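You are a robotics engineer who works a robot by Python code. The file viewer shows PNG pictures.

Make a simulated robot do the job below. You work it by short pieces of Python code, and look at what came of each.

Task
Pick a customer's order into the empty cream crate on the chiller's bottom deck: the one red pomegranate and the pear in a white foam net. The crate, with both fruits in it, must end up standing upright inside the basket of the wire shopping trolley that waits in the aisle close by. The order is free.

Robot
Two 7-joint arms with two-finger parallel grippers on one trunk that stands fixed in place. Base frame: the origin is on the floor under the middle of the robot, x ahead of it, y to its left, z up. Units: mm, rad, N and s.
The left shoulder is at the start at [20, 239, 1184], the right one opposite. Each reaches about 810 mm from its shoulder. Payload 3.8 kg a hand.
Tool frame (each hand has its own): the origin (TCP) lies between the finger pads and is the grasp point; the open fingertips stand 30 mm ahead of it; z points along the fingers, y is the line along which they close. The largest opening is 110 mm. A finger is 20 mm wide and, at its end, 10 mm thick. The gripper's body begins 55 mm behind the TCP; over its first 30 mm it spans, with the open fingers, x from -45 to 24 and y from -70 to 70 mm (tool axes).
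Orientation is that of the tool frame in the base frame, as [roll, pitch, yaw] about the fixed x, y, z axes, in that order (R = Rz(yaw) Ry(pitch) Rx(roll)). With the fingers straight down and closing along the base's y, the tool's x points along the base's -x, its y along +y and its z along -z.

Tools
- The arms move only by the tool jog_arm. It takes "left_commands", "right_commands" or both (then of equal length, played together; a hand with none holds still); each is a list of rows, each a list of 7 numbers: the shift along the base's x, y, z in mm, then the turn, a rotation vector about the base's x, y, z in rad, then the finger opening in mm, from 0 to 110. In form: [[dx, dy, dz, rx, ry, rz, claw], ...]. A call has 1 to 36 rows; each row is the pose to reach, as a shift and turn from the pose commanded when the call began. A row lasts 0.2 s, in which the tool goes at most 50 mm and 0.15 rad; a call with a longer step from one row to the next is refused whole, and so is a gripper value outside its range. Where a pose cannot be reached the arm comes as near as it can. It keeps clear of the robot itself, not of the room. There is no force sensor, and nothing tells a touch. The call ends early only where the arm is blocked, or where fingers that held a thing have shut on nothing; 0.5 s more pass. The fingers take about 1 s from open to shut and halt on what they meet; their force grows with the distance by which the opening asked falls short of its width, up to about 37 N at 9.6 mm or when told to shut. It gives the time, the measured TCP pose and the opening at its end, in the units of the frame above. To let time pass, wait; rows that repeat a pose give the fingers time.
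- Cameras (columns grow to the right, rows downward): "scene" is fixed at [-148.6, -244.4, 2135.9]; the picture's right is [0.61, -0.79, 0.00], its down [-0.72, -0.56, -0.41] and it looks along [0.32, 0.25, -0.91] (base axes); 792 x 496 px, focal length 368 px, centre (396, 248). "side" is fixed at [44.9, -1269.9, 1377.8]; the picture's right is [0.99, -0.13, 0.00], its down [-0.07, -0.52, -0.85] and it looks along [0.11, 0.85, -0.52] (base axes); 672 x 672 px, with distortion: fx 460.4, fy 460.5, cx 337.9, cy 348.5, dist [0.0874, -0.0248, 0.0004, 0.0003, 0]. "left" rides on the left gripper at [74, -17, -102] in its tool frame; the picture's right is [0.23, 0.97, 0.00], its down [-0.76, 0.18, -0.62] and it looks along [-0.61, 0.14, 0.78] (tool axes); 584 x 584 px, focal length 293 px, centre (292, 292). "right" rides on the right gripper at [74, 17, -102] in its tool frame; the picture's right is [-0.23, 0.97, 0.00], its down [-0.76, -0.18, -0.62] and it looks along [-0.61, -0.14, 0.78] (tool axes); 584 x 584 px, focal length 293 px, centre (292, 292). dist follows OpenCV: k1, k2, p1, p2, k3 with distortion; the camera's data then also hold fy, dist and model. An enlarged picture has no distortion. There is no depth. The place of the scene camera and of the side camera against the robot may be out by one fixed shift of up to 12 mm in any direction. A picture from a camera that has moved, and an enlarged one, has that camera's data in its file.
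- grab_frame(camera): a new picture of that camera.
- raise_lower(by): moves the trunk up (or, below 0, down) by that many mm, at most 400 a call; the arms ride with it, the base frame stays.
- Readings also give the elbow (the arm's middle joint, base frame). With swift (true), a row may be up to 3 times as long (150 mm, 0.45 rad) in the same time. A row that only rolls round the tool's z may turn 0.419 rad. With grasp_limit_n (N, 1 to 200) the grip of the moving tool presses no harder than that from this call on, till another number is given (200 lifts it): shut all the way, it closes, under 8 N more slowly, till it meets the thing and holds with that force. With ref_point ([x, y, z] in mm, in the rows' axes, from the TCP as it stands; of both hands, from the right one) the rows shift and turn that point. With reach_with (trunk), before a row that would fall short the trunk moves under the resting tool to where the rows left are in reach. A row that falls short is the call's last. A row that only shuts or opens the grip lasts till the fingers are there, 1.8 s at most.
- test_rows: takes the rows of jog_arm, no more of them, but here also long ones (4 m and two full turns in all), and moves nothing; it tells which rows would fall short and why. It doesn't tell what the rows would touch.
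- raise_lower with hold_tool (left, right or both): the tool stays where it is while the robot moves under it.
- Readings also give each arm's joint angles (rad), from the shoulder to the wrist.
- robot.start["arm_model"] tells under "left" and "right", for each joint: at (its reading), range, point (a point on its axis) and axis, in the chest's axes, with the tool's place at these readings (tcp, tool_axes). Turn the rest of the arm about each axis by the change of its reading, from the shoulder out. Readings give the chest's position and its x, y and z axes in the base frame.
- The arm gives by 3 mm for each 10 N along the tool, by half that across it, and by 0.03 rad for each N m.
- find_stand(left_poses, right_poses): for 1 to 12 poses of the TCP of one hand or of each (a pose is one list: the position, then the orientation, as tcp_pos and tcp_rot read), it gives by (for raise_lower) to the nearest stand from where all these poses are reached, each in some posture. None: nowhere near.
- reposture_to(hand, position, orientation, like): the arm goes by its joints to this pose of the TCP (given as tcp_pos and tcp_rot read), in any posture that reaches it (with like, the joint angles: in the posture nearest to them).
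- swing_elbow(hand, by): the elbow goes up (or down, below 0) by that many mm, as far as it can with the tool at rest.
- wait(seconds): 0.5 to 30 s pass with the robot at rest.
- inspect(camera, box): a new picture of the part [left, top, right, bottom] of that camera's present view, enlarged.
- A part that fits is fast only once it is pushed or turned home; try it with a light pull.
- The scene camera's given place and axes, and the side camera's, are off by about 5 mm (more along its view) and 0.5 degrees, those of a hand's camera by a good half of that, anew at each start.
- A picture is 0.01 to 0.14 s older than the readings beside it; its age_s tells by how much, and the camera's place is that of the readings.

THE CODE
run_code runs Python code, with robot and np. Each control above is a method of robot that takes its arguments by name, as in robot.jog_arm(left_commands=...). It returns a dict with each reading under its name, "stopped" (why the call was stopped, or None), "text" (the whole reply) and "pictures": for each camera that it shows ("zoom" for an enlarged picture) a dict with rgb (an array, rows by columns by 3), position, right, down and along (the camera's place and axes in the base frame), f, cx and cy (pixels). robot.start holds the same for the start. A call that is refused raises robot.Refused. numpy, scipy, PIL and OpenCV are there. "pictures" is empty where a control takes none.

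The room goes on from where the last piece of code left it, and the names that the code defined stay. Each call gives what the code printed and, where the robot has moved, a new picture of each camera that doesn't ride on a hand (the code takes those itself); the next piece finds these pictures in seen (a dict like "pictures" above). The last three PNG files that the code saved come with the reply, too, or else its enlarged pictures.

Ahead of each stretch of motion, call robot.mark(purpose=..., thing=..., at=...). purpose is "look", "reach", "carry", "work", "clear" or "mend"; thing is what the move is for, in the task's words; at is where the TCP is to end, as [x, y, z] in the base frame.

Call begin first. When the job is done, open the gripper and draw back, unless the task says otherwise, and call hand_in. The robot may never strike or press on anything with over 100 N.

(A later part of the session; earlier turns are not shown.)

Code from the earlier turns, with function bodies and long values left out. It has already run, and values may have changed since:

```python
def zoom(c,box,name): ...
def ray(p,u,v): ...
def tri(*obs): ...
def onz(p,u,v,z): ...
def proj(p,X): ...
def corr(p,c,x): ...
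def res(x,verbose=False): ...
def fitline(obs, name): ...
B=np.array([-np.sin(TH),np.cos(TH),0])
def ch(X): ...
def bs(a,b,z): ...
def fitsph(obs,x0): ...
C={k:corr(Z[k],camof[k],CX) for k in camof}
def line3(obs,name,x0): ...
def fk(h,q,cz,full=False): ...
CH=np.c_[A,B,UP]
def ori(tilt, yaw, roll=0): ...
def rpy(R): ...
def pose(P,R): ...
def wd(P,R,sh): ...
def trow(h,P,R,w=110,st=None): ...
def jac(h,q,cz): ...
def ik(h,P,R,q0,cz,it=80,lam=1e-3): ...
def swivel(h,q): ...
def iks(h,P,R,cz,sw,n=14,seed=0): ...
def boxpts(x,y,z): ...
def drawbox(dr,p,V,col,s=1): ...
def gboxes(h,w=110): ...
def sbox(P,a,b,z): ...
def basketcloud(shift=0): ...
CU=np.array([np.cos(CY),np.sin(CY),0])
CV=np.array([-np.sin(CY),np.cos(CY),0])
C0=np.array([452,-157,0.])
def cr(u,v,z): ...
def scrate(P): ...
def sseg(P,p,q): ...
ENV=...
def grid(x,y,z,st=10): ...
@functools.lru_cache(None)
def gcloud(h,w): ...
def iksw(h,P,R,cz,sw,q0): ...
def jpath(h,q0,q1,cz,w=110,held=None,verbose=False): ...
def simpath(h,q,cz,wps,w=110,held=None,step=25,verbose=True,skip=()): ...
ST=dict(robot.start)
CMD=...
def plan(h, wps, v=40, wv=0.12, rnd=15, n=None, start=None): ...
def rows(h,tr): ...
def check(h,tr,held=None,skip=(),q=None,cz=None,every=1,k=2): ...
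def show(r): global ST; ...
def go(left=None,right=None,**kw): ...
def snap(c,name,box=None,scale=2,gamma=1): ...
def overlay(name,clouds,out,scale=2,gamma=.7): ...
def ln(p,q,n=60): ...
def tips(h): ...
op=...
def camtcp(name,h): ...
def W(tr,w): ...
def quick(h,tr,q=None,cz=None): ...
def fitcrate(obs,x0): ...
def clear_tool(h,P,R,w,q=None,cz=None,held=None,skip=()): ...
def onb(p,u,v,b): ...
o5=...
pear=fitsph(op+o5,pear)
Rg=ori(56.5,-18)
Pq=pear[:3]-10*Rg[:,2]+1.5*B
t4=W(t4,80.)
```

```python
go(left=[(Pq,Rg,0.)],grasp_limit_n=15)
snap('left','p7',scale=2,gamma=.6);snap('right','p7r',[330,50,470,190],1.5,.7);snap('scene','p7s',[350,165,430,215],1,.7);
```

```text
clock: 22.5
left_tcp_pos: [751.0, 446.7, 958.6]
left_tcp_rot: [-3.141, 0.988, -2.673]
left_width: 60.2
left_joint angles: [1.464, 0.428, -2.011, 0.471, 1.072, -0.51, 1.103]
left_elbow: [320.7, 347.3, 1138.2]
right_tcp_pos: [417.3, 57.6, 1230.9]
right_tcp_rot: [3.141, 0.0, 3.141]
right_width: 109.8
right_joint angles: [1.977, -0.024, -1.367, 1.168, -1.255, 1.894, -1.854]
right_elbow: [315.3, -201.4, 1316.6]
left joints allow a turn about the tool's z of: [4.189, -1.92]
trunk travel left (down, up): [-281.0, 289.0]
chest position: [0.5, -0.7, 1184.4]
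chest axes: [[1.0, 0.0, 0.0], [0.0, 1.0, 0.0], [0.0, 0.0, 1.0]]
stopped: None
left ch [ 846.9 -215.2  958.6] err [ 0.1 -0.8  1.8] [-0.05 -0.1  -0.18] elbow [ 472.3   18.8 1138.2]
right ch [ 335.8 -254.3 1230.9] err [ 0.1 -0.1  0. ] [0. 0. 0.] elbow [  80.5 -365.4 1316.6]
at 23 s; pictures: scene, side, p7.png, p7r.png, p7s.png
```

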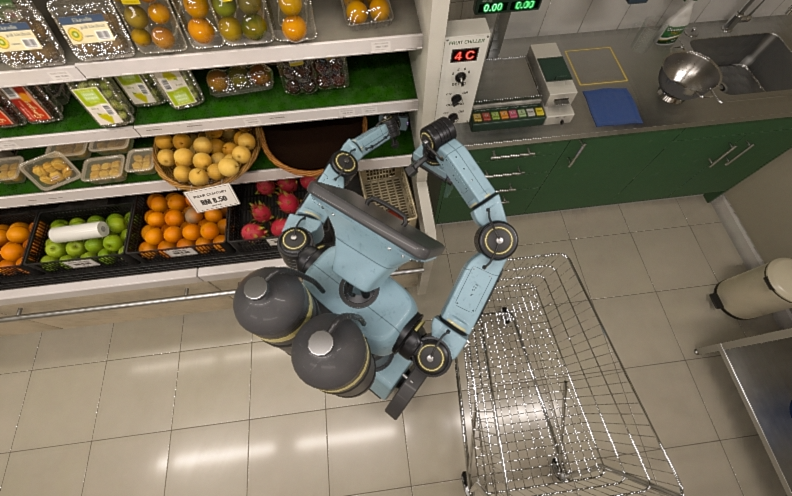

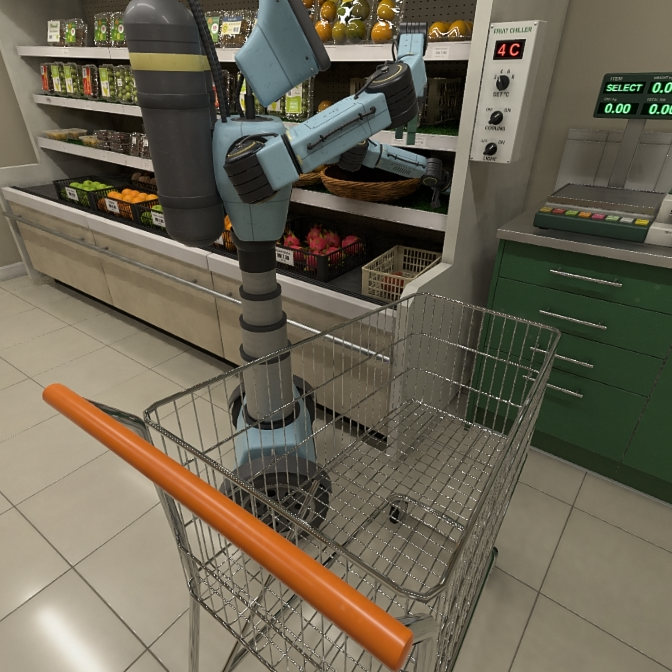

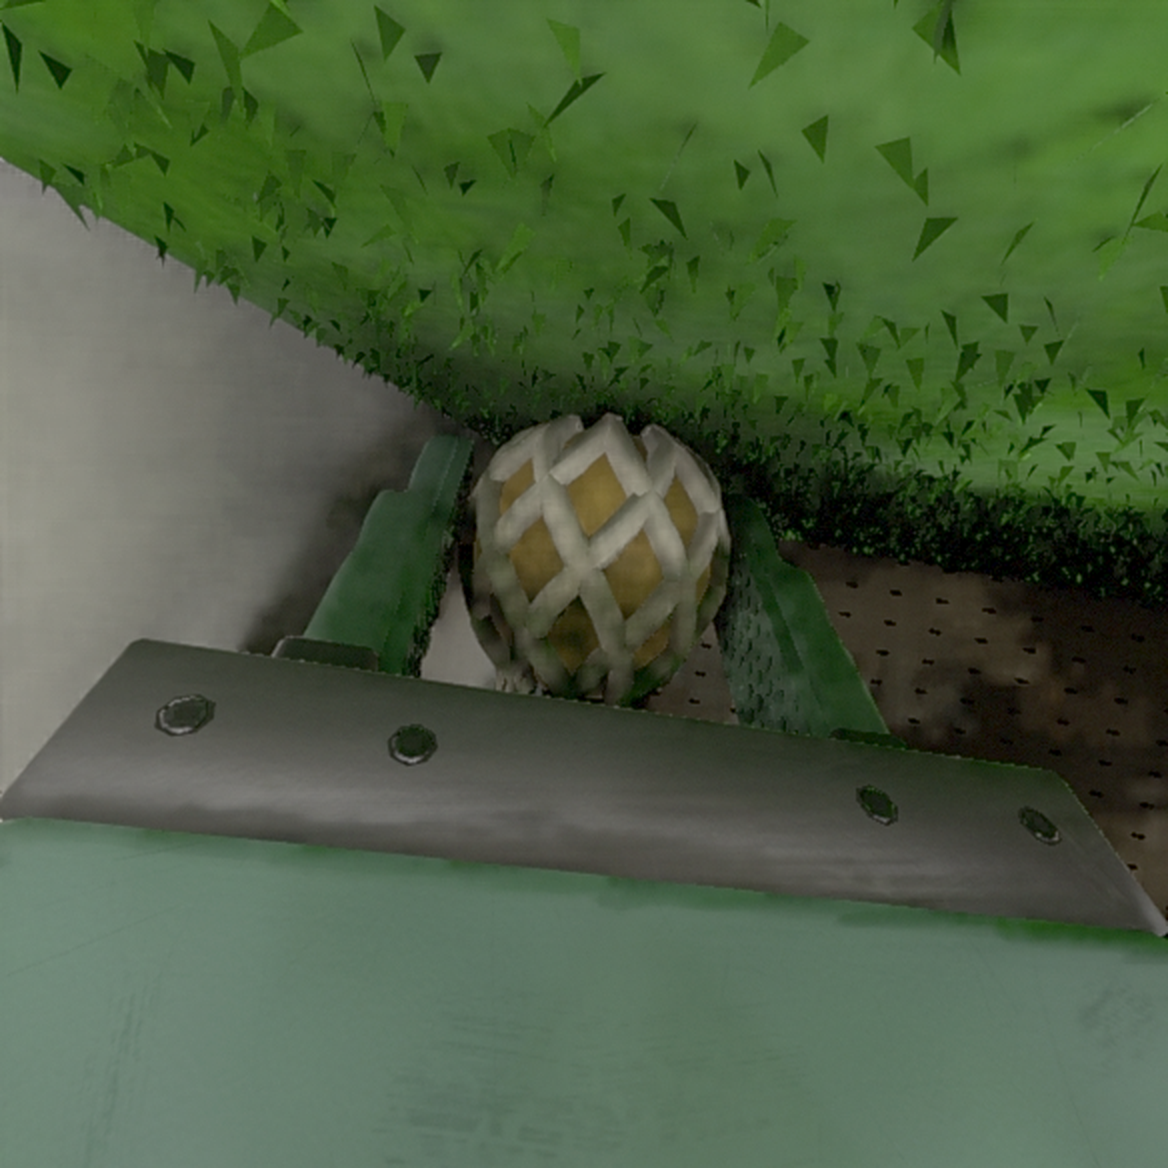

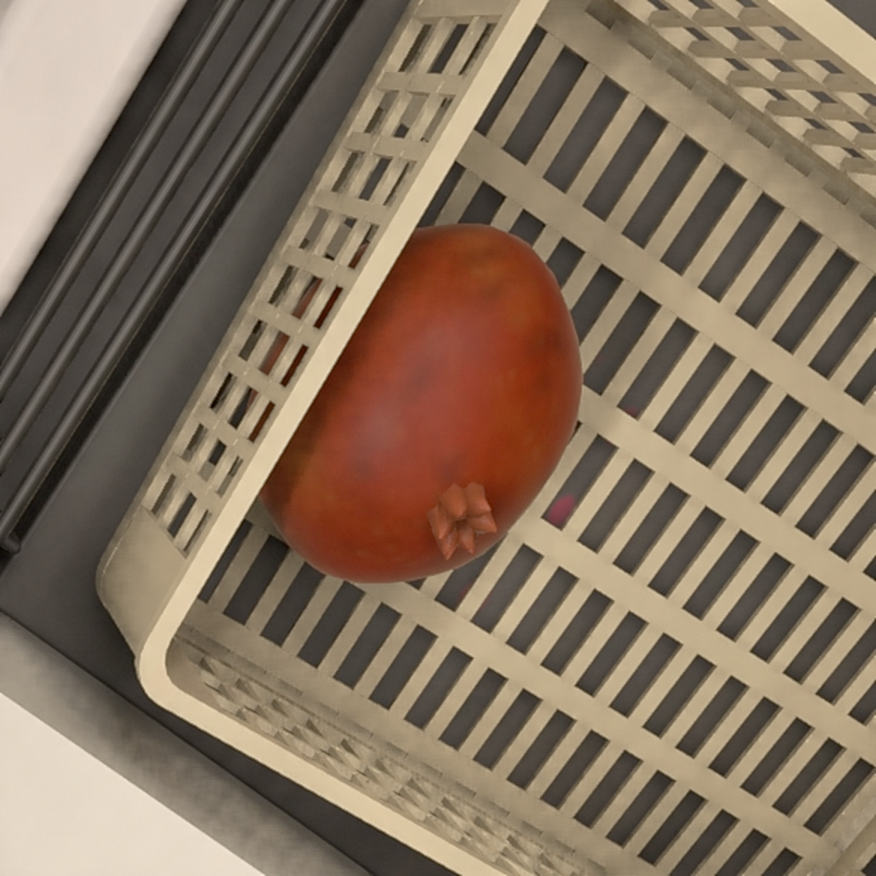

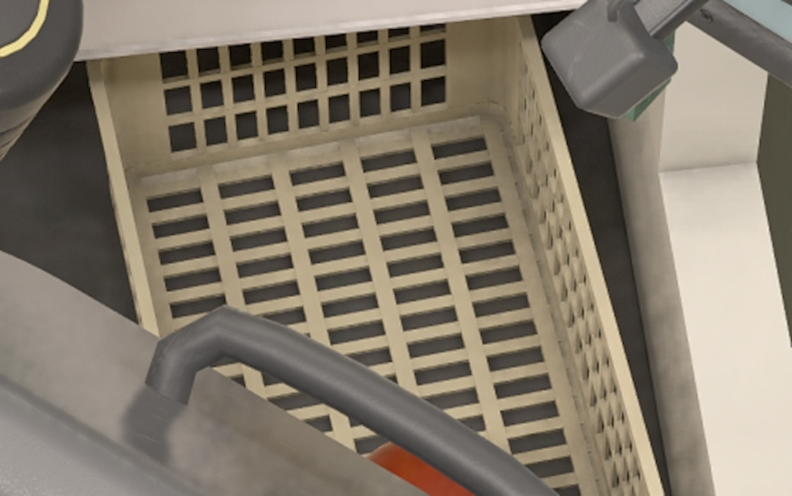

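```python
o7=[('p7r',u/1.5,v/1.5) for u,v in [(415,229),(470,223),(530,245),(570,310),(582,390),(560,470),(510,530),(430,577),(370,582),(310,562),(262,497)]]+[('p5s',217,350),('p5s',232,310),('p5s',280,290),('p5s',228,397),('p5s',285,432),('p5s',350,312)]
pc=fitsph(o7,[*bs(520,-150,703),46]);
def uv(X):Q=ch(X)-C0;return np.array([Q@CU,Q@CV,Q[2]]).round(1)
print(uv(pc[:3]))
X,e=tri((C['p7r'],461/1.5,521/1.5),(C['p5s'],334,282));print('crown',uv(X),e);crown=X
ENV['pom']=lambda P:np.minimum(np.linalg.norm(P-ch(pc[:3]),axis=1)-48,np.linalg.norm(P-ch(crown),axis=1)-9)
heldq=(np.array([[0,0,10.],[-33,0,-12]]),np.array([33,19]))
for u,v,tilt,yaw in [(170,0,15,5),(170,0,20,5),(180,0,20,5),(190,0,25,5),(200,0,30,5),(220,0,35,5),(170,-10,25,-25),(180,-10,30,-25),(180,-10,35,-25),(200,-10,40,-20)]:
    R=ori(tilt,yaw);P=bs(*cr(u,v,657+32))-10*R[:,2]
    q,c=iksw('left',P,R,1184,18,[1.3,.58,-2.1,1.3,1.15,-.9,1.88]);print(u,v,tilt,yaw,q,clear_tool('left',P,R,80,q,1184,heldq,skip=('deck',))[:5])
```

```text
[467.8 239.5 703.8  45.3] [ 500.2 -161.4  703.8] [-0.4  0.6  1.4 -0.   0.4  0.8 -0.4 -0.1  0.2  1.2  1.1  0.1  1.5 -3.1 -1.1 -1.5 -0.7]
[ 50.  -10.3 703.8]
crown [ 63.6 -27.2 752.5] [1.0, 1.0]
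170 0 15 5 [ 1.15  0.57 -1.86  1.    1.2  -0.92  1.57] [(5, 'fore', 'basket'), (7, 'cam', 'pom'), (27, 'elbow', 'basket'), (29, 'wrist', 'lip1'), (31, 'body', 'crate')]
170 0 20 5 [ 1.14  0.57 -1.88  1.05  1.06 -0.93  1.7 ] [(0, 'cam', 'pom'), (7, 'fore', 'basket'), (24, 'cam', 'crate'), (27, 'elbow', 'basket'), (31, 'body', 'crate')]
180 0 20 5 [ 1.14  0.56 -1.87  1.01  1.08 -0.92  1.66] [(0, 'cam', 'pom'), (6, 'fore', 'basket'), (27, 'elbow', 'basket'), (31, 'body', 'crate'), (34, 'cam', 'crate')]
190 0 25 5 [ 1.13  0.55 -1.87  1.01  0.96 -0.92  1.74] [(-3, 'cam', 'pom'), (9, 'fore', 'basket'), (28, 'elbow', 'basket'), (31, 'body', 'crate'), (36, 'cam', 'crate')]
200 0 30 5 [ 1.11  0.54 -1.87  1.    0.84 -0.94  1.82] [(-10, 'cam', 'pom'), (12, 'fore', 'basket'), (29, 'elbow', 'basket'), (31, 'body', 'crate'), (37, 'fing', 'crate')]
220 0 35 5 [ 1.09  0.51 -1.86  0.93  0.74 -0.93  1.86] [(-16, 'cam', 'pom'), (16, 'fore', 'basket'), (31, 'body', 'crate'), (33, 'elbow', 'basket'), (33, 'held', 'crate')]
170 -10 25 -25 [ 1.11  0.66 -1.86  1.18  0.86 -0.73  1.35] [(-5, 'fore', 'basket'), (7, 'cam', 'pom'), (16, 'body', 'pom'), (18, 'body', 'crate'), (18, 'elbow', 'basket')]
180 -10 30 -25 [ 1.09  0.68 -1.86  1.19  0.7  -0.71  1.47] [(-5, 'fore', 'basket'), (1, 'cam', 'pom'), (14, 'body', 'crate'), (17, 'elbow', 'basket'), (18, 'body', 'pom')]
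180 -10 35 -25 [ 1.07  0.68 -1.86  1.23  0.51 -0.73  1.63] [(-5, 'cam', 'pom'), (-3, 'fore', 'basket'), (8, 'body', 'crate'), (12, 'body', 'pom'), (16, 'elbow', 'basket')]
200 -10 40 -20 [ 1.04  0.65 -1.85  1.16  0.4  -0.76  1.78] [(-14, 'cam', 'pom'), (1, 'fore', 'basket'), (8, 'body', 'crate'), (18, 'elbow', 'basket'), (20, 'body', 'pom')]
at 23 s; pictures: none, as the robot has not moved
```

```python
out=[]
for u in (135,150,170):
  for v in (0,15):
    for tilt in (5,12,20):
      for yaw in (5,25,45):
        R=ori(tilt,yaw);P=bs(*cr(u,v,657+32))-10*R[:,2]
        q,c=iksw('left',P,R,1184,22,[1.3,.58,-2.1,1.3,1.15,-.9,1.88]);cl=clear_tool('left',P,R,80,q,1184,heldq,skip=('deck','trolley','panel','sh3','sh2','basket2','wall'))
        out.append((cl[0][0],u,v,tilt,yaw,q.round(2).tolist(),cl[:4]))
for o in sorted(out,reverse=True)[:14]:print(o)
```

```text
(16, 150, 0, 20, 25, [1.19, 0.49, -1.98, 1.02, 1.17, -1.02, 2.05], [(16, 'cam', 'crate'), (16, 'cam', 'pom'), (17, 'body', 'pom'), (18, 'body', 'crate')])
(15, 150, 0, 12, 25, [1.19, 0.52, -1.96, 0.97, 1.35, -0.96, 1.88], [(15, 'fore', 'basket'), (18, 'cam', 'pom'), (21, 'body', 'crate'), (21, 'held', 'pom')])
(14, 170, 0, 12, 25, [1.18, 0.49, -1.94, 0.86, 1.4, -0.96, 1.78], [(14, 'fore', 'basket'), (15, 'wrist', 'lip1'), (17, 'cam', 'pom'), (18, 'wrist', 'sh1')])
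(13, 150, 15, 12, 45, [1.19, 0.52, -1.95, 0.95, 1.4, -1.03, 2.17], [(13, 'fore', 'basket'), (21, 'cam', 'crate'), (23, 'body', 'pom'), (23, 'held', 'pom')])
(11, 150, 0, 12, 45, [1.19, 0.46, -1.95, 0.87, 1.44, -1.03, 2.14], [(11, 'cam', 'crate'), (16, 'body', 'pom'), (19, 'body', 'crate'), (19, 'fing', 'pom')])
(10, 170, 0, 20, 25, [1.18, 0.47, -1.96, 0.92, 1.21, -1.0, 1.96], [(10, 'cam', 'pom'), (16, 'cam', 'crate'), (18, 'body', 'crate'), (23, 'fore', 'basket')])
(10, 150, 0, 5, 45, [1.18, 0.5, -1.93, 0.86, 1.56, -0.97, 2.02], [(10, 'wrist', 'lip1'), (11, 'fore', 'basket'), (13, 'wrist', 'sh1'), (21, 'held', 'pom')])
(9, 150, 15, 20, 25, [1.19, 0.54, -1.98, 1.09, 1.14, -1.03, 2.08], [(9, 'cam', 'pom'), (15, 'fore', 'basket'), (16, 'cam', 'crate'), (19, 'body', 'crate')])
(9, 135, 15, 12, 45, [1.2, 0.53, -1.97, 1.02, 1.37, -1.03, 2.24], [(9, 'held', 'pom'), (14, 'fore', 'basket'), (15, 'body', 'pom'), (17, 'fing', 'pom')])
(8, 170, 15, 12, 45, [1.17, 0.49, -1.93, 0.83, 1.44, -1.02, 2.07], [(8, 'wrist', 'lip1'), (11, 'wrist', 'sh1'), (13, 'fore', 'basket'), (21, 'cam', 'crate')])
(8, 135, 15, 12, 25, [1.2, 0.58, -1.97, 1.11, 1.29, -0.97, 1.98], [(8, 'fore', 'basket'), (9, 'held', 'pom'), (16, 'body', 'crate'), (20, 'body', 'pom')])
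(7, 170, 0, 12, 45, [1.17, 0.43, -1.93, 0.73, 1.48, -1.03, 2.03], [(7, 'wrist', 'lip1'), (10, 'wrist', 'sh1'), (11, 'cam', 'crate'), (19, 'body', 'crate')])
(7, 150, 0, 20, 5, [1.19, 0.57, -1.98, 1.14, 1.06, -0.92, 1.82], [(7, 'cam', 'pom'), (8, 'cam', 'crate'), (11, 'fore', 'basket'), (19, 'body', 'pom')])
(7, 150, 0, 5, 25, [1.19, 0.53, -1.93, 0.91, 1.53, -0.94, 1.71], [(7, 'fore', 'basket'), (13, 'wrist', 'lip1'), (16, 'wrist', 'sh1'), (21, 'held', 'pom')])
at 23 s; pictures: none, as the robot has not moved
```

```python
Re=ori(17,35);Pe=bs(*cr(153,7,657+32))-10*Re[:,2]
t5=plan('left',[(Pq-bs(62,-15,-26),Rg,0),(bs(660,-172,1018),ori(55,-17),0),(bs(565,-158,990),ori(44,-5),0),(bs(555,-150,880),ori(26,20),0),(bs(590,-142,790),ori(18,33),0),(Pe,Re,0)],v=30,rnd=16)
qe=check('left',W(t5,62),held=heldq,k=4,skip=(('held','deck'),('held','sh1')))
print(robot.test_rows(left_commands=rows('left',t5))['text'])
```

```text
0 [ 836.1 -211.8  961.3] [ 1.52  0.5  -2.07  0.66  0.96 -0.56  1.27] sw 28 e 0.0 [(16, 'fing', 'sh1'), (16, 'wrist', 'sh2'), (17, 'body', 'wall'), (17, 'fing', 'wall')]
1 [ 814.8 -206.6  970.2] [ 1.6   0.59 -2.11  0.9   0.83 -0.65  1.45] sw 28 e 0.0 [(12, 'cam', 'lip1'), (16, 'wrist', 'sh2'), (22, 'body', 'wall'), (22, 'fing', 'wall')]
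2 [ 787.9 -200.2  980.9] [ 1.67  0.67 -2.13  1.12  0.74 -0.76  1.56] sw 27 e 0.0 [(22, 'cam', 'lip1'), (28, 'body', 'basket'), (28, 'fing', 'wall'), (29, 'body', 'wall')]
3 [ 760.4 -194.   989.7] [ 1.72  0.72 -2.13  1.3   0.69 -0.86  1.62] sw 26 e 0.1 [(30, 'body', 'basket'), (33, 'cam', 'lip1'), (35, 'body', 'wall'), (35, 'fing', 'wall')]
4 [ 732.5 -187.9  997.6] [ 1.76  0.77 -2.13  1.45  0.66 -0.95  1.67] sw 24 e 0.0 [(34, 'body', 'basket'), (39, 'body', 'sh2'), (41, 'body', 'wall'), (41, 'fing', 'wall')]
5 [ 704.6 -181.8 1005.4] [ 1.8   0.81 -2.13  1.59  0.65 -1.04  1.71] sw 23 e 0.0 [(38, 'body', 'basket'), (46, 'body', 'wall'), (47, 'body', 'sh2'), (47, 'fing', 'wall')]
6 [ 676.7 -175.7 1012.7] [ 1.83  0.83 -2.13  1.71  0.65 -1.13  1.75] sw 22 e 0.0 [(41, 'held', 'lip1'), (46, 'body', 'basket'), (52, 'body', 'wall'), (53, 'fing', 'basket')]
7 [ 648.7 -170.5 1013.5] [ 1.85  0.84 -2.13  1.81  0.68 -1.23  1.8 ] sw 21 e 0.0 [(38, 'held', 'lip1'), (51, 'fing', 'lip1'), (58, 'fing', 'basket'), (59, 'body', 'basket')]
8 [ 620.5 -166.2 1006.4] [ 1.84  0.82 -2.11  1.87  0.74 -1.32  1.86] sw 21 e 0.0 [(32, 'held', 'lip1'), (42, 'fing', 'lip1'), (59, 'fing', 'sh1'), (65, 'fing', 'basket')]
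9 [ 592.6 -162.1  998. ] [ 1.83  0.79 -2.09  1.91  0.81 -1.41  1.93] sw 20 e 0.0 [(38, 'held', 'lip1'), (46, 'fing', 'lip1'), (61, 'fing', 'sh1'), (71, 'fing', 'wall')]
10 [ 570.2 -158.4  986.1] [ 1.81  0.77 -2.07  1.94  0.88 -1.47  2.01] sw 20 e 0.0 [(47, 'held', 'lip1'), (56, 'fing', 'lip1'), (69, 'fing', 'sh1'), (83, 'fing', 'wall')]
11 [ 562.9 -156.2  964.9] [ 1.76  0.74 -2.05  1.9   0.94 -1.48  2.08] sw 19 e 0.0 [(45, 'held', 'lip1'), (56, 'fing', 'lip1'), (65, 'fing', 'sh1'), (89, 'fing', 'wall')]
12 [ 560.5 -154.4  940.7] [ 1.71  0.72 -2.04  1.83  1.   -1.47  2.13] sw 19 e 0.0 [(46, 'held', 'lip1'), (54, 'fing', 'lip1'), (58, 'fing', 'sh1'), (93, 'fing', 'wall')]
13 [ 558.3 -152.6  916.4] [ 1.65  0.7  -2.02  1.76  1.06 -1.45  2.18] sw 18 e 0.0 [(47, 'held', 'lip1'), (54, 'fing', 'lip1'), (57, 'fing', 'sh1'), (87, 'body', 'lip1')]
14 [ 556.8 -150.8  891.9] [ 1.6   0.69 -2.    1.69  1.11 -1.42  2.21] sw 18 e 0.0 [(47, 'held', 'lip1'), (55, 'fing', 'lip1'), (58, 'fing', 'sh1'), (69, 'body', 'lip1')]
15 [ 561.  -148.7  866. ] [ 1.54  0.68 -1.99  1.61  1.15 -1.38  2.23] sw 18 e 0.0 [(42, 'held', 'lip1'), (55, 'body', 'lip1'), (57, 'fing', 'lip1'), (59, 'body', 'sh1')]
16 [ 571.1 -146.3  838.7] [ 1.48  0.66 -1.98  1.51  1.18 -1.32  2.23] sw 18 e 0.0 [(35, 'held', 'lip1'), (40, 'body', 'lip1'), (43, 'body', 'sh1'), (54, 'fing', 'lip1')]
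17 [ 581.6 -143.9  811.1] [ 1.42  0.64 -1.97  1.39  1.22 -1.26  2.22] sw 18 e 0.0 [(26, 'body', 'lip1'), (29, 'body', 'sh1'), (42, 'held', 'lip1'), (43, 'fore', 'basket')]
18 [ 589.7 -141.7  783. ] [ 1.36  0.62 -1.96  1.28  1.24 -1.21  2.19] sw 19 e 0.0 [(23, 'body', 'lip1'), (26, 'body', 'sh1'), (29, 'fore', 'basket'), (36, 'held', 'pom')]
19 [ 593.5 -139.8  753.8] [ 1.3   0.58 -1.96  1.18  1.25 -1.15  2.17] sw 20 e 0.0 [(21, 'fore', 'basket'), (26, 'held', 'pom'), (29, 'body', 'lip1'), (32, 'body', 'sh1')]
20 [ 596.2 -138.2  726.2] [ 1.24  0.54 -1.95  1.08  1.25 -1.1   2.15] sw 21 e 0.0 [(18, 'fore', 'basket'), (21, 'held', 'pom'), (25, 'body', 'crate'), (33, 'cam', 'crate')]
21 [ 598.  -137.1  707.8] [ 1.2   0.51 -1.95  1.    1.26 -1.06  2.12] sw 21 e 0.0 [(16, 'fing', 'deck'), (20, 'fore', 'basket'), (21, 'cam', 'crate'), (23, 'body', 'crate')]
22 [ 598.8 -136.5  698.6] [ 1.18  0.49 -1.95  0.95  1.27 -1.05  2.1 ] sw 21 e 0.0 [(7, 'fing', 'deck'), (14, 'cam', 'crate'), (21, 'body', 'pom'), (21, 'cam', 'pom')]
worst [(7, 'fing', 'deck'), (12, 'cam', 'lip1'), (14, 'cam', 'crate')]
every row is in reach
at 23 s; pictures: scene, side
```

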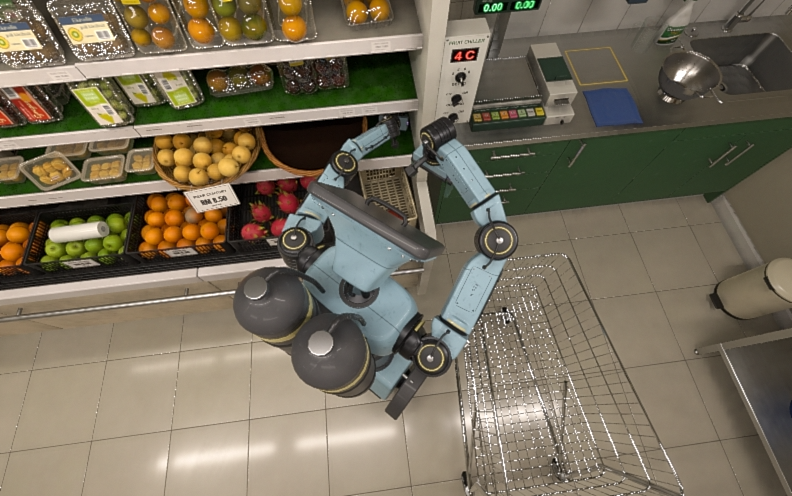

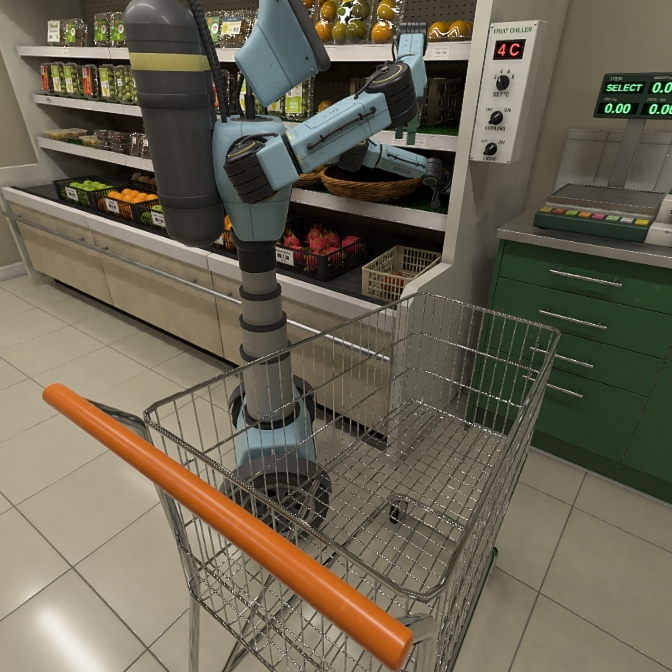

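```python
robot.mark(purpose='carry',thing='pear in a white foam net',at=[float(v) for v in Pe])
t5=plan('left',[(Pq-bs(62,-15,-27),Rg,0),(bs(660,-172,1018),ori(55,-17),0),(bs(565,-158,990),ori(44,-5),0),(bs(555,-150,880),ori(26,20),0),(bs(580,-143,800),ori(19,32),0)],v=30,rnd=16)
r=go(left=t5);q=np.array(ST['left_joint angles']);print('sw',swivel('left',q))
t6=plan('left',[(bs(594,-139,760),Re,0),(Pe,Re,0)],v=26,rnd=12)
qe=check('left',W(t6,62),held=heldq,k=4,skip=('deck',))
cl=clear_tool('left',Pe,Re,62,qe,1184,heldq,skip=('deck',))
if r['stopped'] is None and ST['left_width']>50 and cl[0][0]>=11:
    go(left=t6);print('sw',swivel('left',np.array(ST['left_joint angles'])))
snap('left','p8',scale=2,gamma=.7);snap('side','p8s',[345,225,457,337],1.5,.7);print(ch(camtcp('p8','left')),ch(CMD['left'][0]))
```

```text
clock: 27.0
left_tcp_pos: [512.9, 308.6, 800.6]
left_tcp_rot: [-3.141, 0.331, -1.796]
left_width: 59.6
left_joint angles: [1.382, 0.639, -1.927, 1.36, 1.215, -1.269, 2.224]
left_elbow: [291.3, 412.0, 1118.9]
right_tcp_pos: [417.4, 57.6, 1231.0]
right_tcp_rot: [3.141, 0.0, 3.141]
right_width: 109.8
right_joint angles: [1.981, -0.026, -1.365, 1.164, -1.253, 1.897, -1.855]
right_elbow: [312.7, -200.8, 1317.3]
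left joints allow a turn about the tool's z of: [5.236, -0.873]
trunk travel left (down, up): [-281.0, 289.0]
chest position: [0.6, -0.2, 1182.3]
chest axes: [[1.0, 0.0, -0.0001], [0.0, 1.0, 0.0], [0.0001, 0.0, 1.0]]
stopped: None
left ch [ 580.9 -144.5  800.6] err [ 0.9 -1.5  0.6] [-0.05  0.01  0.09] elbow [ 497.3   85.3 1118.9]
right ch [ 335.9 -254.4 1231. ] err [ 0.1 -0.1  0.1] [0. 0. 0.] elbow [  79.1 -363.1 1317.3]
sw 16.748631316483387
0 [ 582.7 -142.2  792.3] [ 1.37  0.63 -1.93  1.34  1.22 -1.25  2.22] sw 17 e 0.0 [(28, 'body', 'lip1'), (30, 'body', 'sh1'), (31, 'fore', 'basket'), (37, 'held', 'pom')]
1 [ 588.  -140.7  776.8] [ 1.34  0.62 -1.92  1.27  1.23 -1.22  2.2 ] sw 17 e 0.0 [(24, 'fore', 'basket'), (25, 'body', 'lip1'), (28, 'body', 'sh1'), (32, 'held', 'pom')]
2 [ 593.3 -139.1  757.2] [ 1.29  0.6  -1.92  1.2   1.24 -1.18  2.18] sw 18 e 0.0 [(18, 'fore', 'basket'), (27, 'body', 'lip1'), (27, 'held', 'pom'), (29, 'body', 'sh1')]
3 [ 595.8 -138.1  736.9] [ 1.25  0.57 -1.92  1.12  1.24 -1.14  2.16] sw 18 e 0.0 [(15, 'fore', 'basket'), (23, 'held', 'pom'), (31, 'body', 'crate'), (36, 'elbow', 'basket')]
4 [ 597.3 -137.3  717.7] [ 1.21  0.53 -1.92  1.05  1.24 -1.1   2.13] sw 19 e 0.0 [(16, 'fore', 'basket'), (22, 'held', 'pom'), (25, 'body', 'crate'), (27, 'cam', 'crate')]
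5 [ 598.3 -136.8  705. ] [ 1.19  0.51 -1.92  0.99  1.25 -1.07  2.11] sw 19 e 0.0 [(18, 'fore', 'basket'), (19, 'cam', 'crate'), (23, 'body', 'crate'), (23, 'held', 'pom')]
6 [ 598.8 -136.5  698.6] [ 1.17  0.5  -1.92  0.97  1.25 -1.06  2.1 ] sw 20 e 0.2 [(14, 'cam', 'crate'), (19, 'fore', 'basket'), (21, 'body', 'pom'), (21, 'cam', 'pom')]
worst [(14, 'cam', 'crate'), (15, 'fore', 'basket'), (16, 'fore', 'basket')]
clock: 28.8
left_tcp_pos: [521.4, 325.4, 699.1]
left_tcp_rot: [3.142, 0.3, -1.747]
left_width: 59.6
left_joint angles: [1.166, 0.489, -1.909, 0.955, 1.241, -1.066, 2.101]
left_elbow: [287.3, 364.9, 1057.1]
right_tcp_pos: [417.2, 57.6, 1231.0]
right_tcp_rot: [3.141, 0.0, 3.141]
right_width: 109.8
right_joint angles: [1.979, -0.026, -1.367, 1.166, -1.255, 1.895, -1.854]
right_elbow: [312.3, -201.8, 1315.5]
left joints allow a turn about the tool's z of: [5.061, -0.873]
trunk travel left (down, up): [-281.0, 289.0]
chest position: [1.0, 0.5, 1184.0]
chest axes: [[1.0, 0.0, 0.0001], [0.0, 1.0, 0.0001], [-0.0001, -0.0001, 1.0]]
stopped: None
left ch [ 598.8 -138.6  699.1] err [-0.1 -2.1  0.5] [ 0.09 -0.17 -0.1 ] elbow [ 461.2   54.9 1057.1]
right ch [ 335.7 -254.3 1231. ] err [0.  0.  0.1] [0. 0. 0.] elbow [  78.1 -363.5 1315.5]
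sw 18.961606425368103
[ 598.4 -139.   699.1] [ 598.8 -136.5  698.6]
at 29 s; pictures: scene, side, p8.png, p8s.png
```

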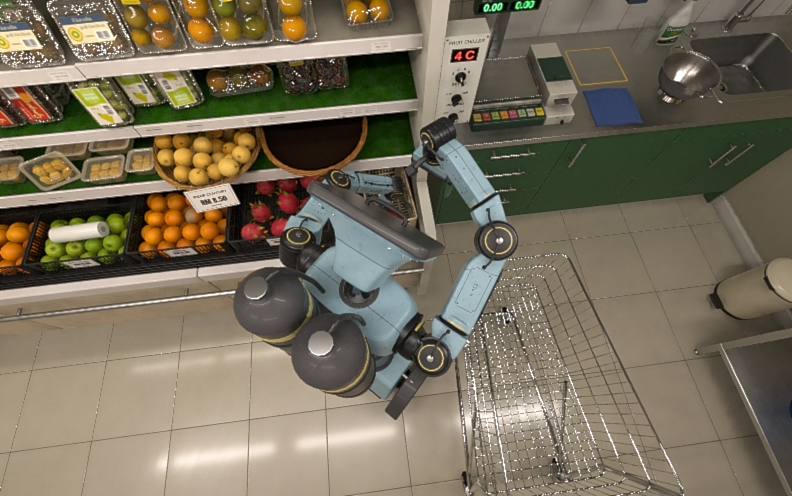

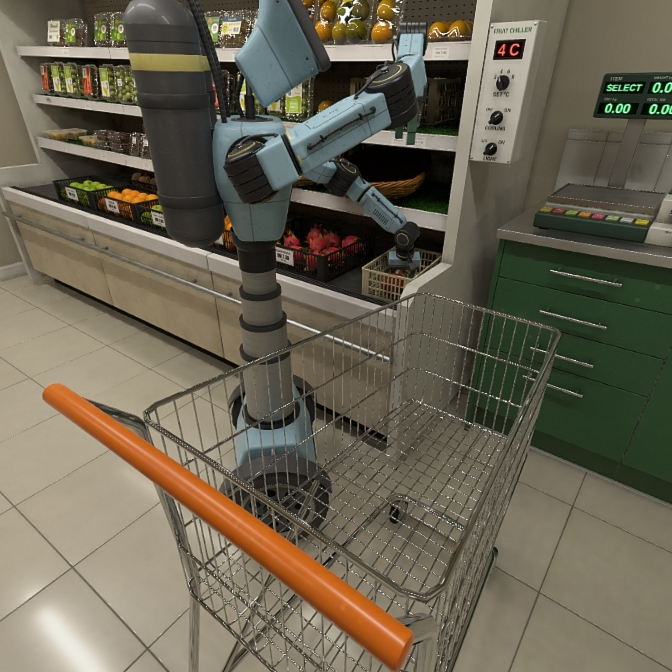

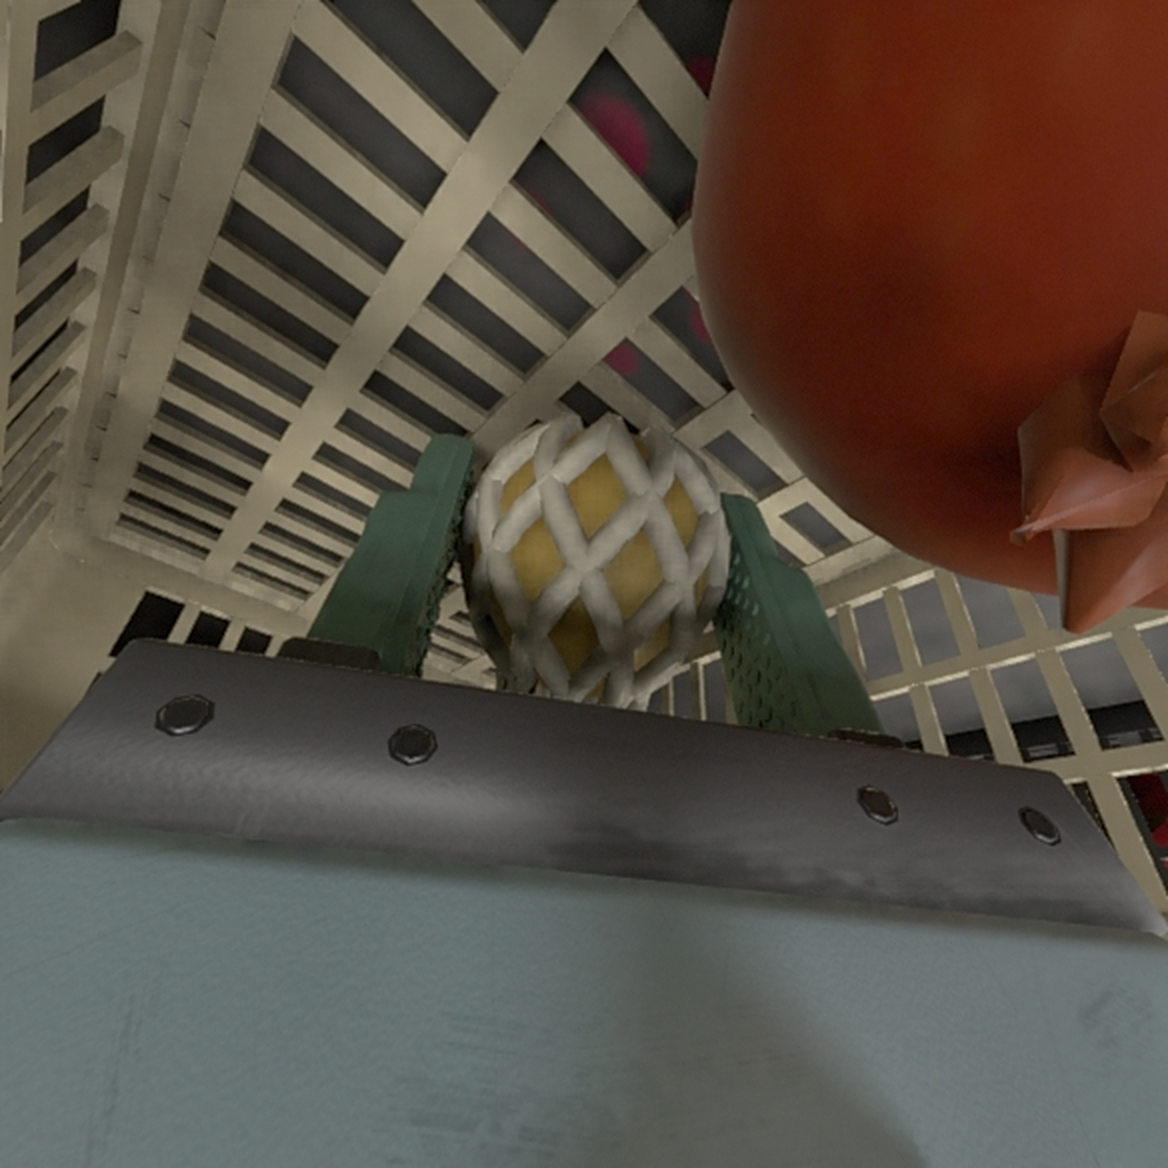

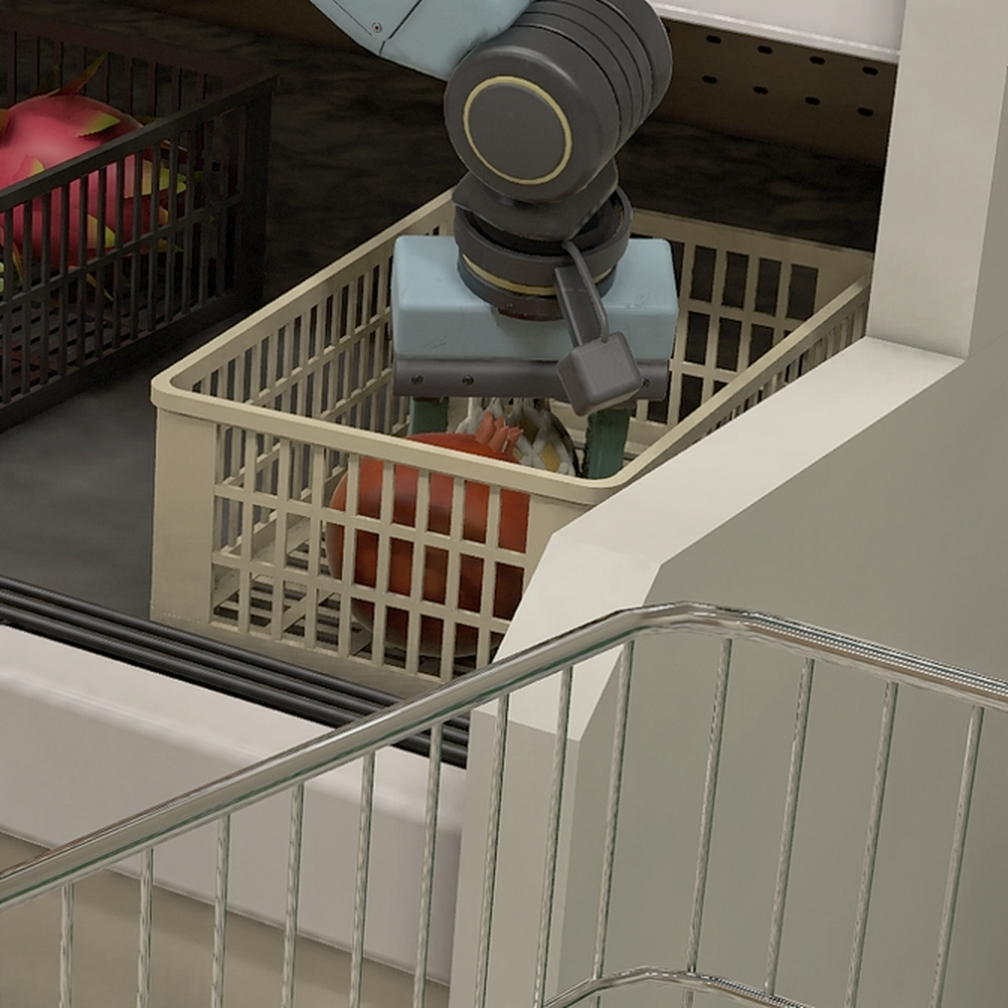

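```python
snap('scene','ts1',[455,285,565,385],1.6,.9);snap('scene','ts2',[455,385,632,496],1.6,.9);snap('right','tr1',[0,0,260,260],2,.9);
```

```text
at 29 s; pictures: ts1.png, ts2.png, tr1.png
```

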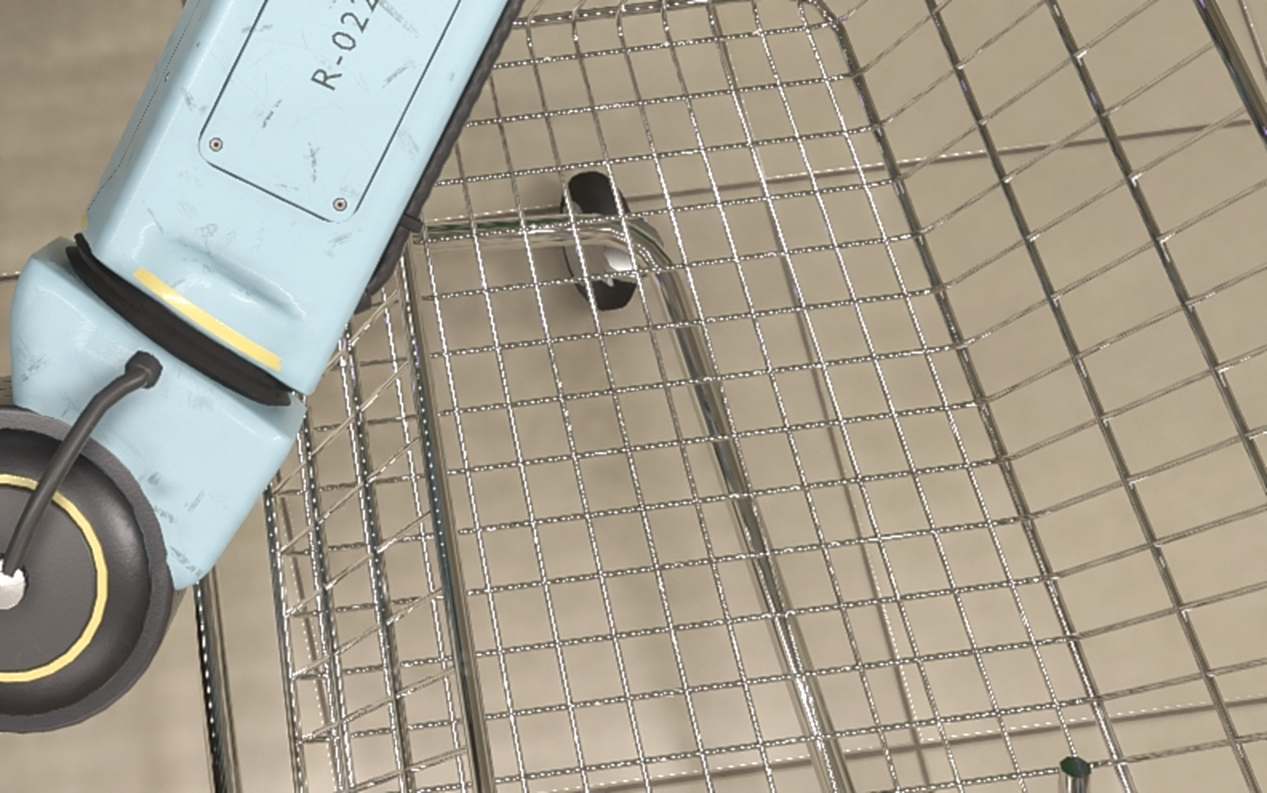

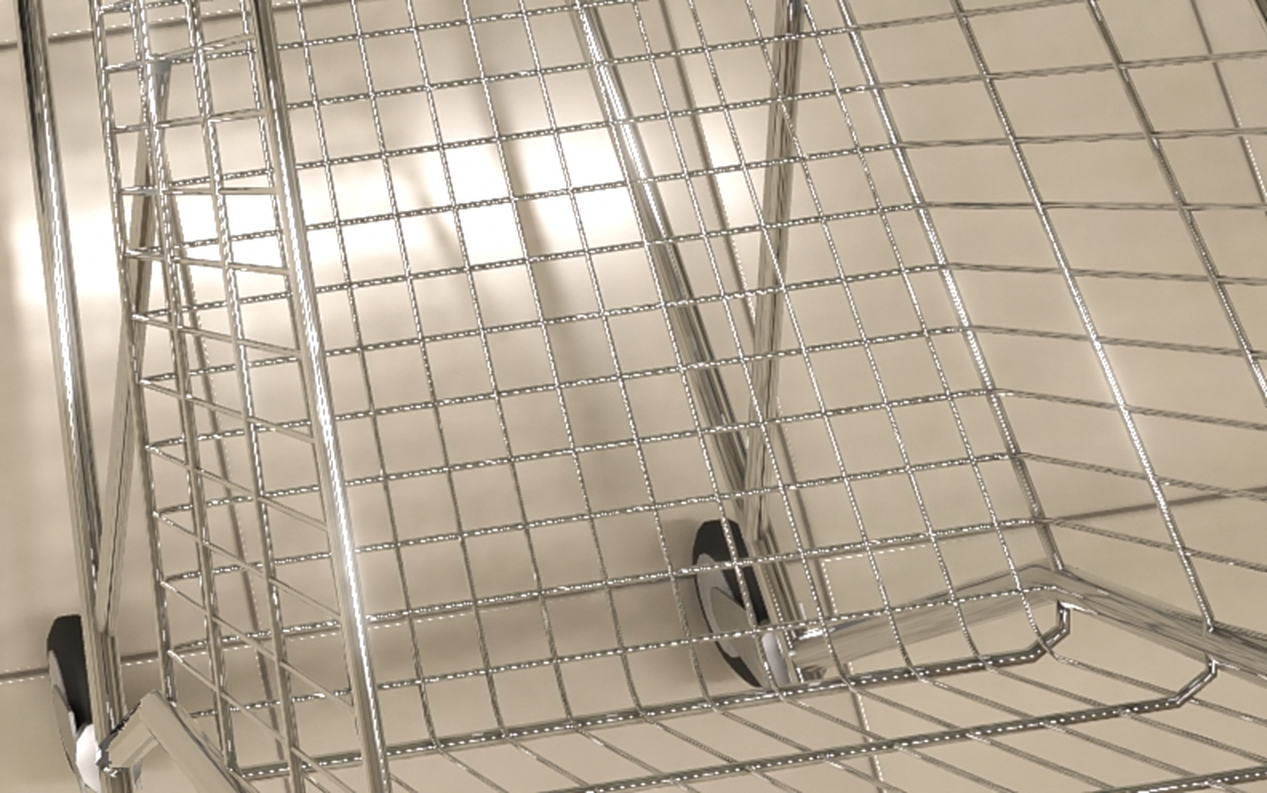

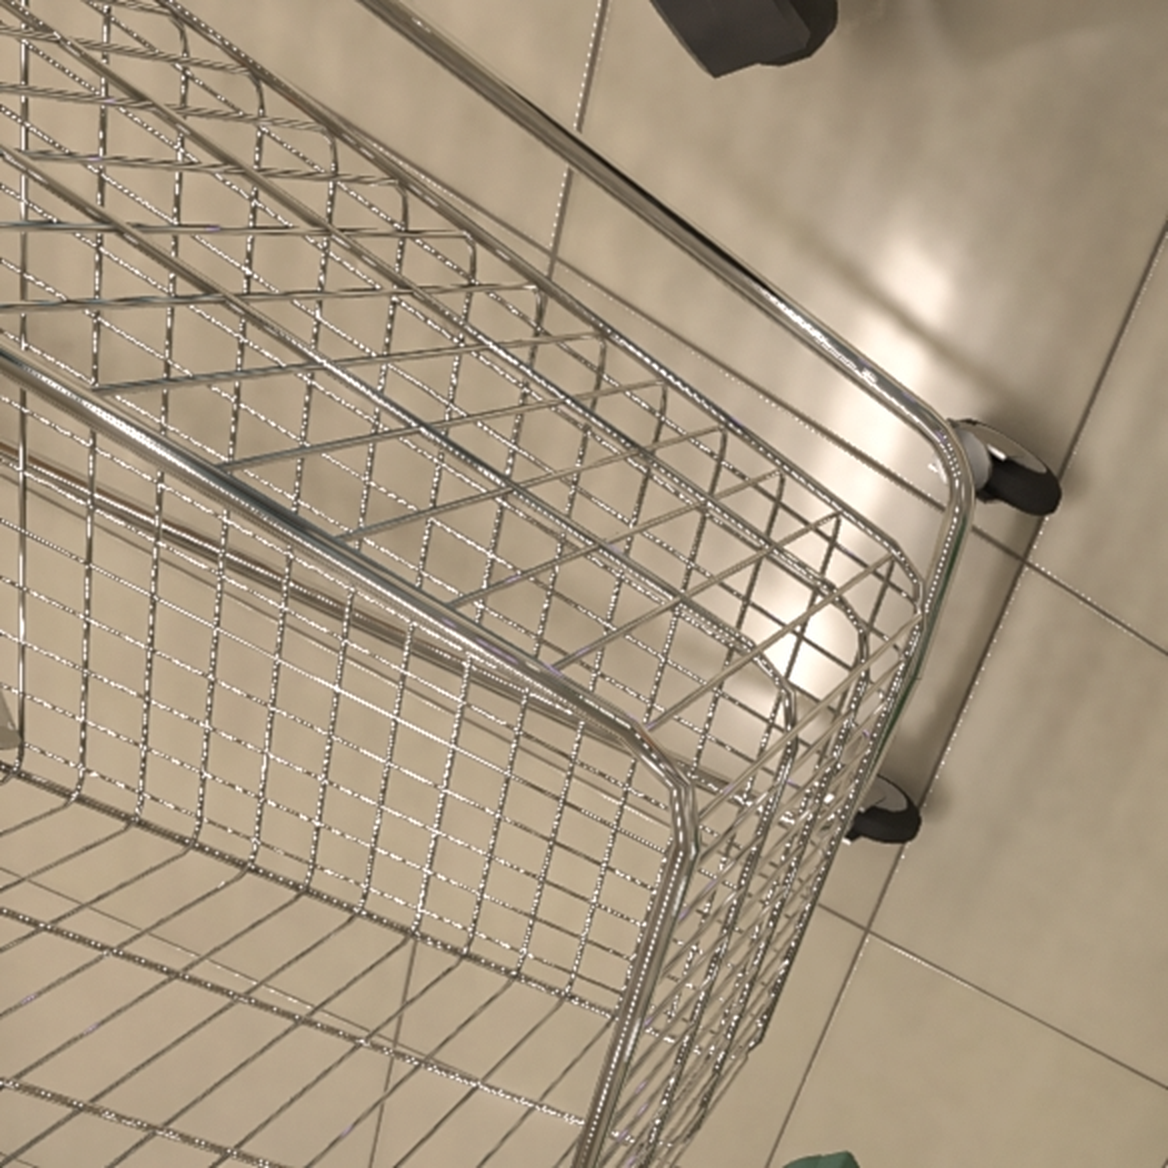

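```python
snap('side','td1',[385,375,515,505],1.7,.7);snap('side','td2',[280,420,480,620],1.7,.7);
```

```text
at 29 s; pictures: td1.png, td2.png
```

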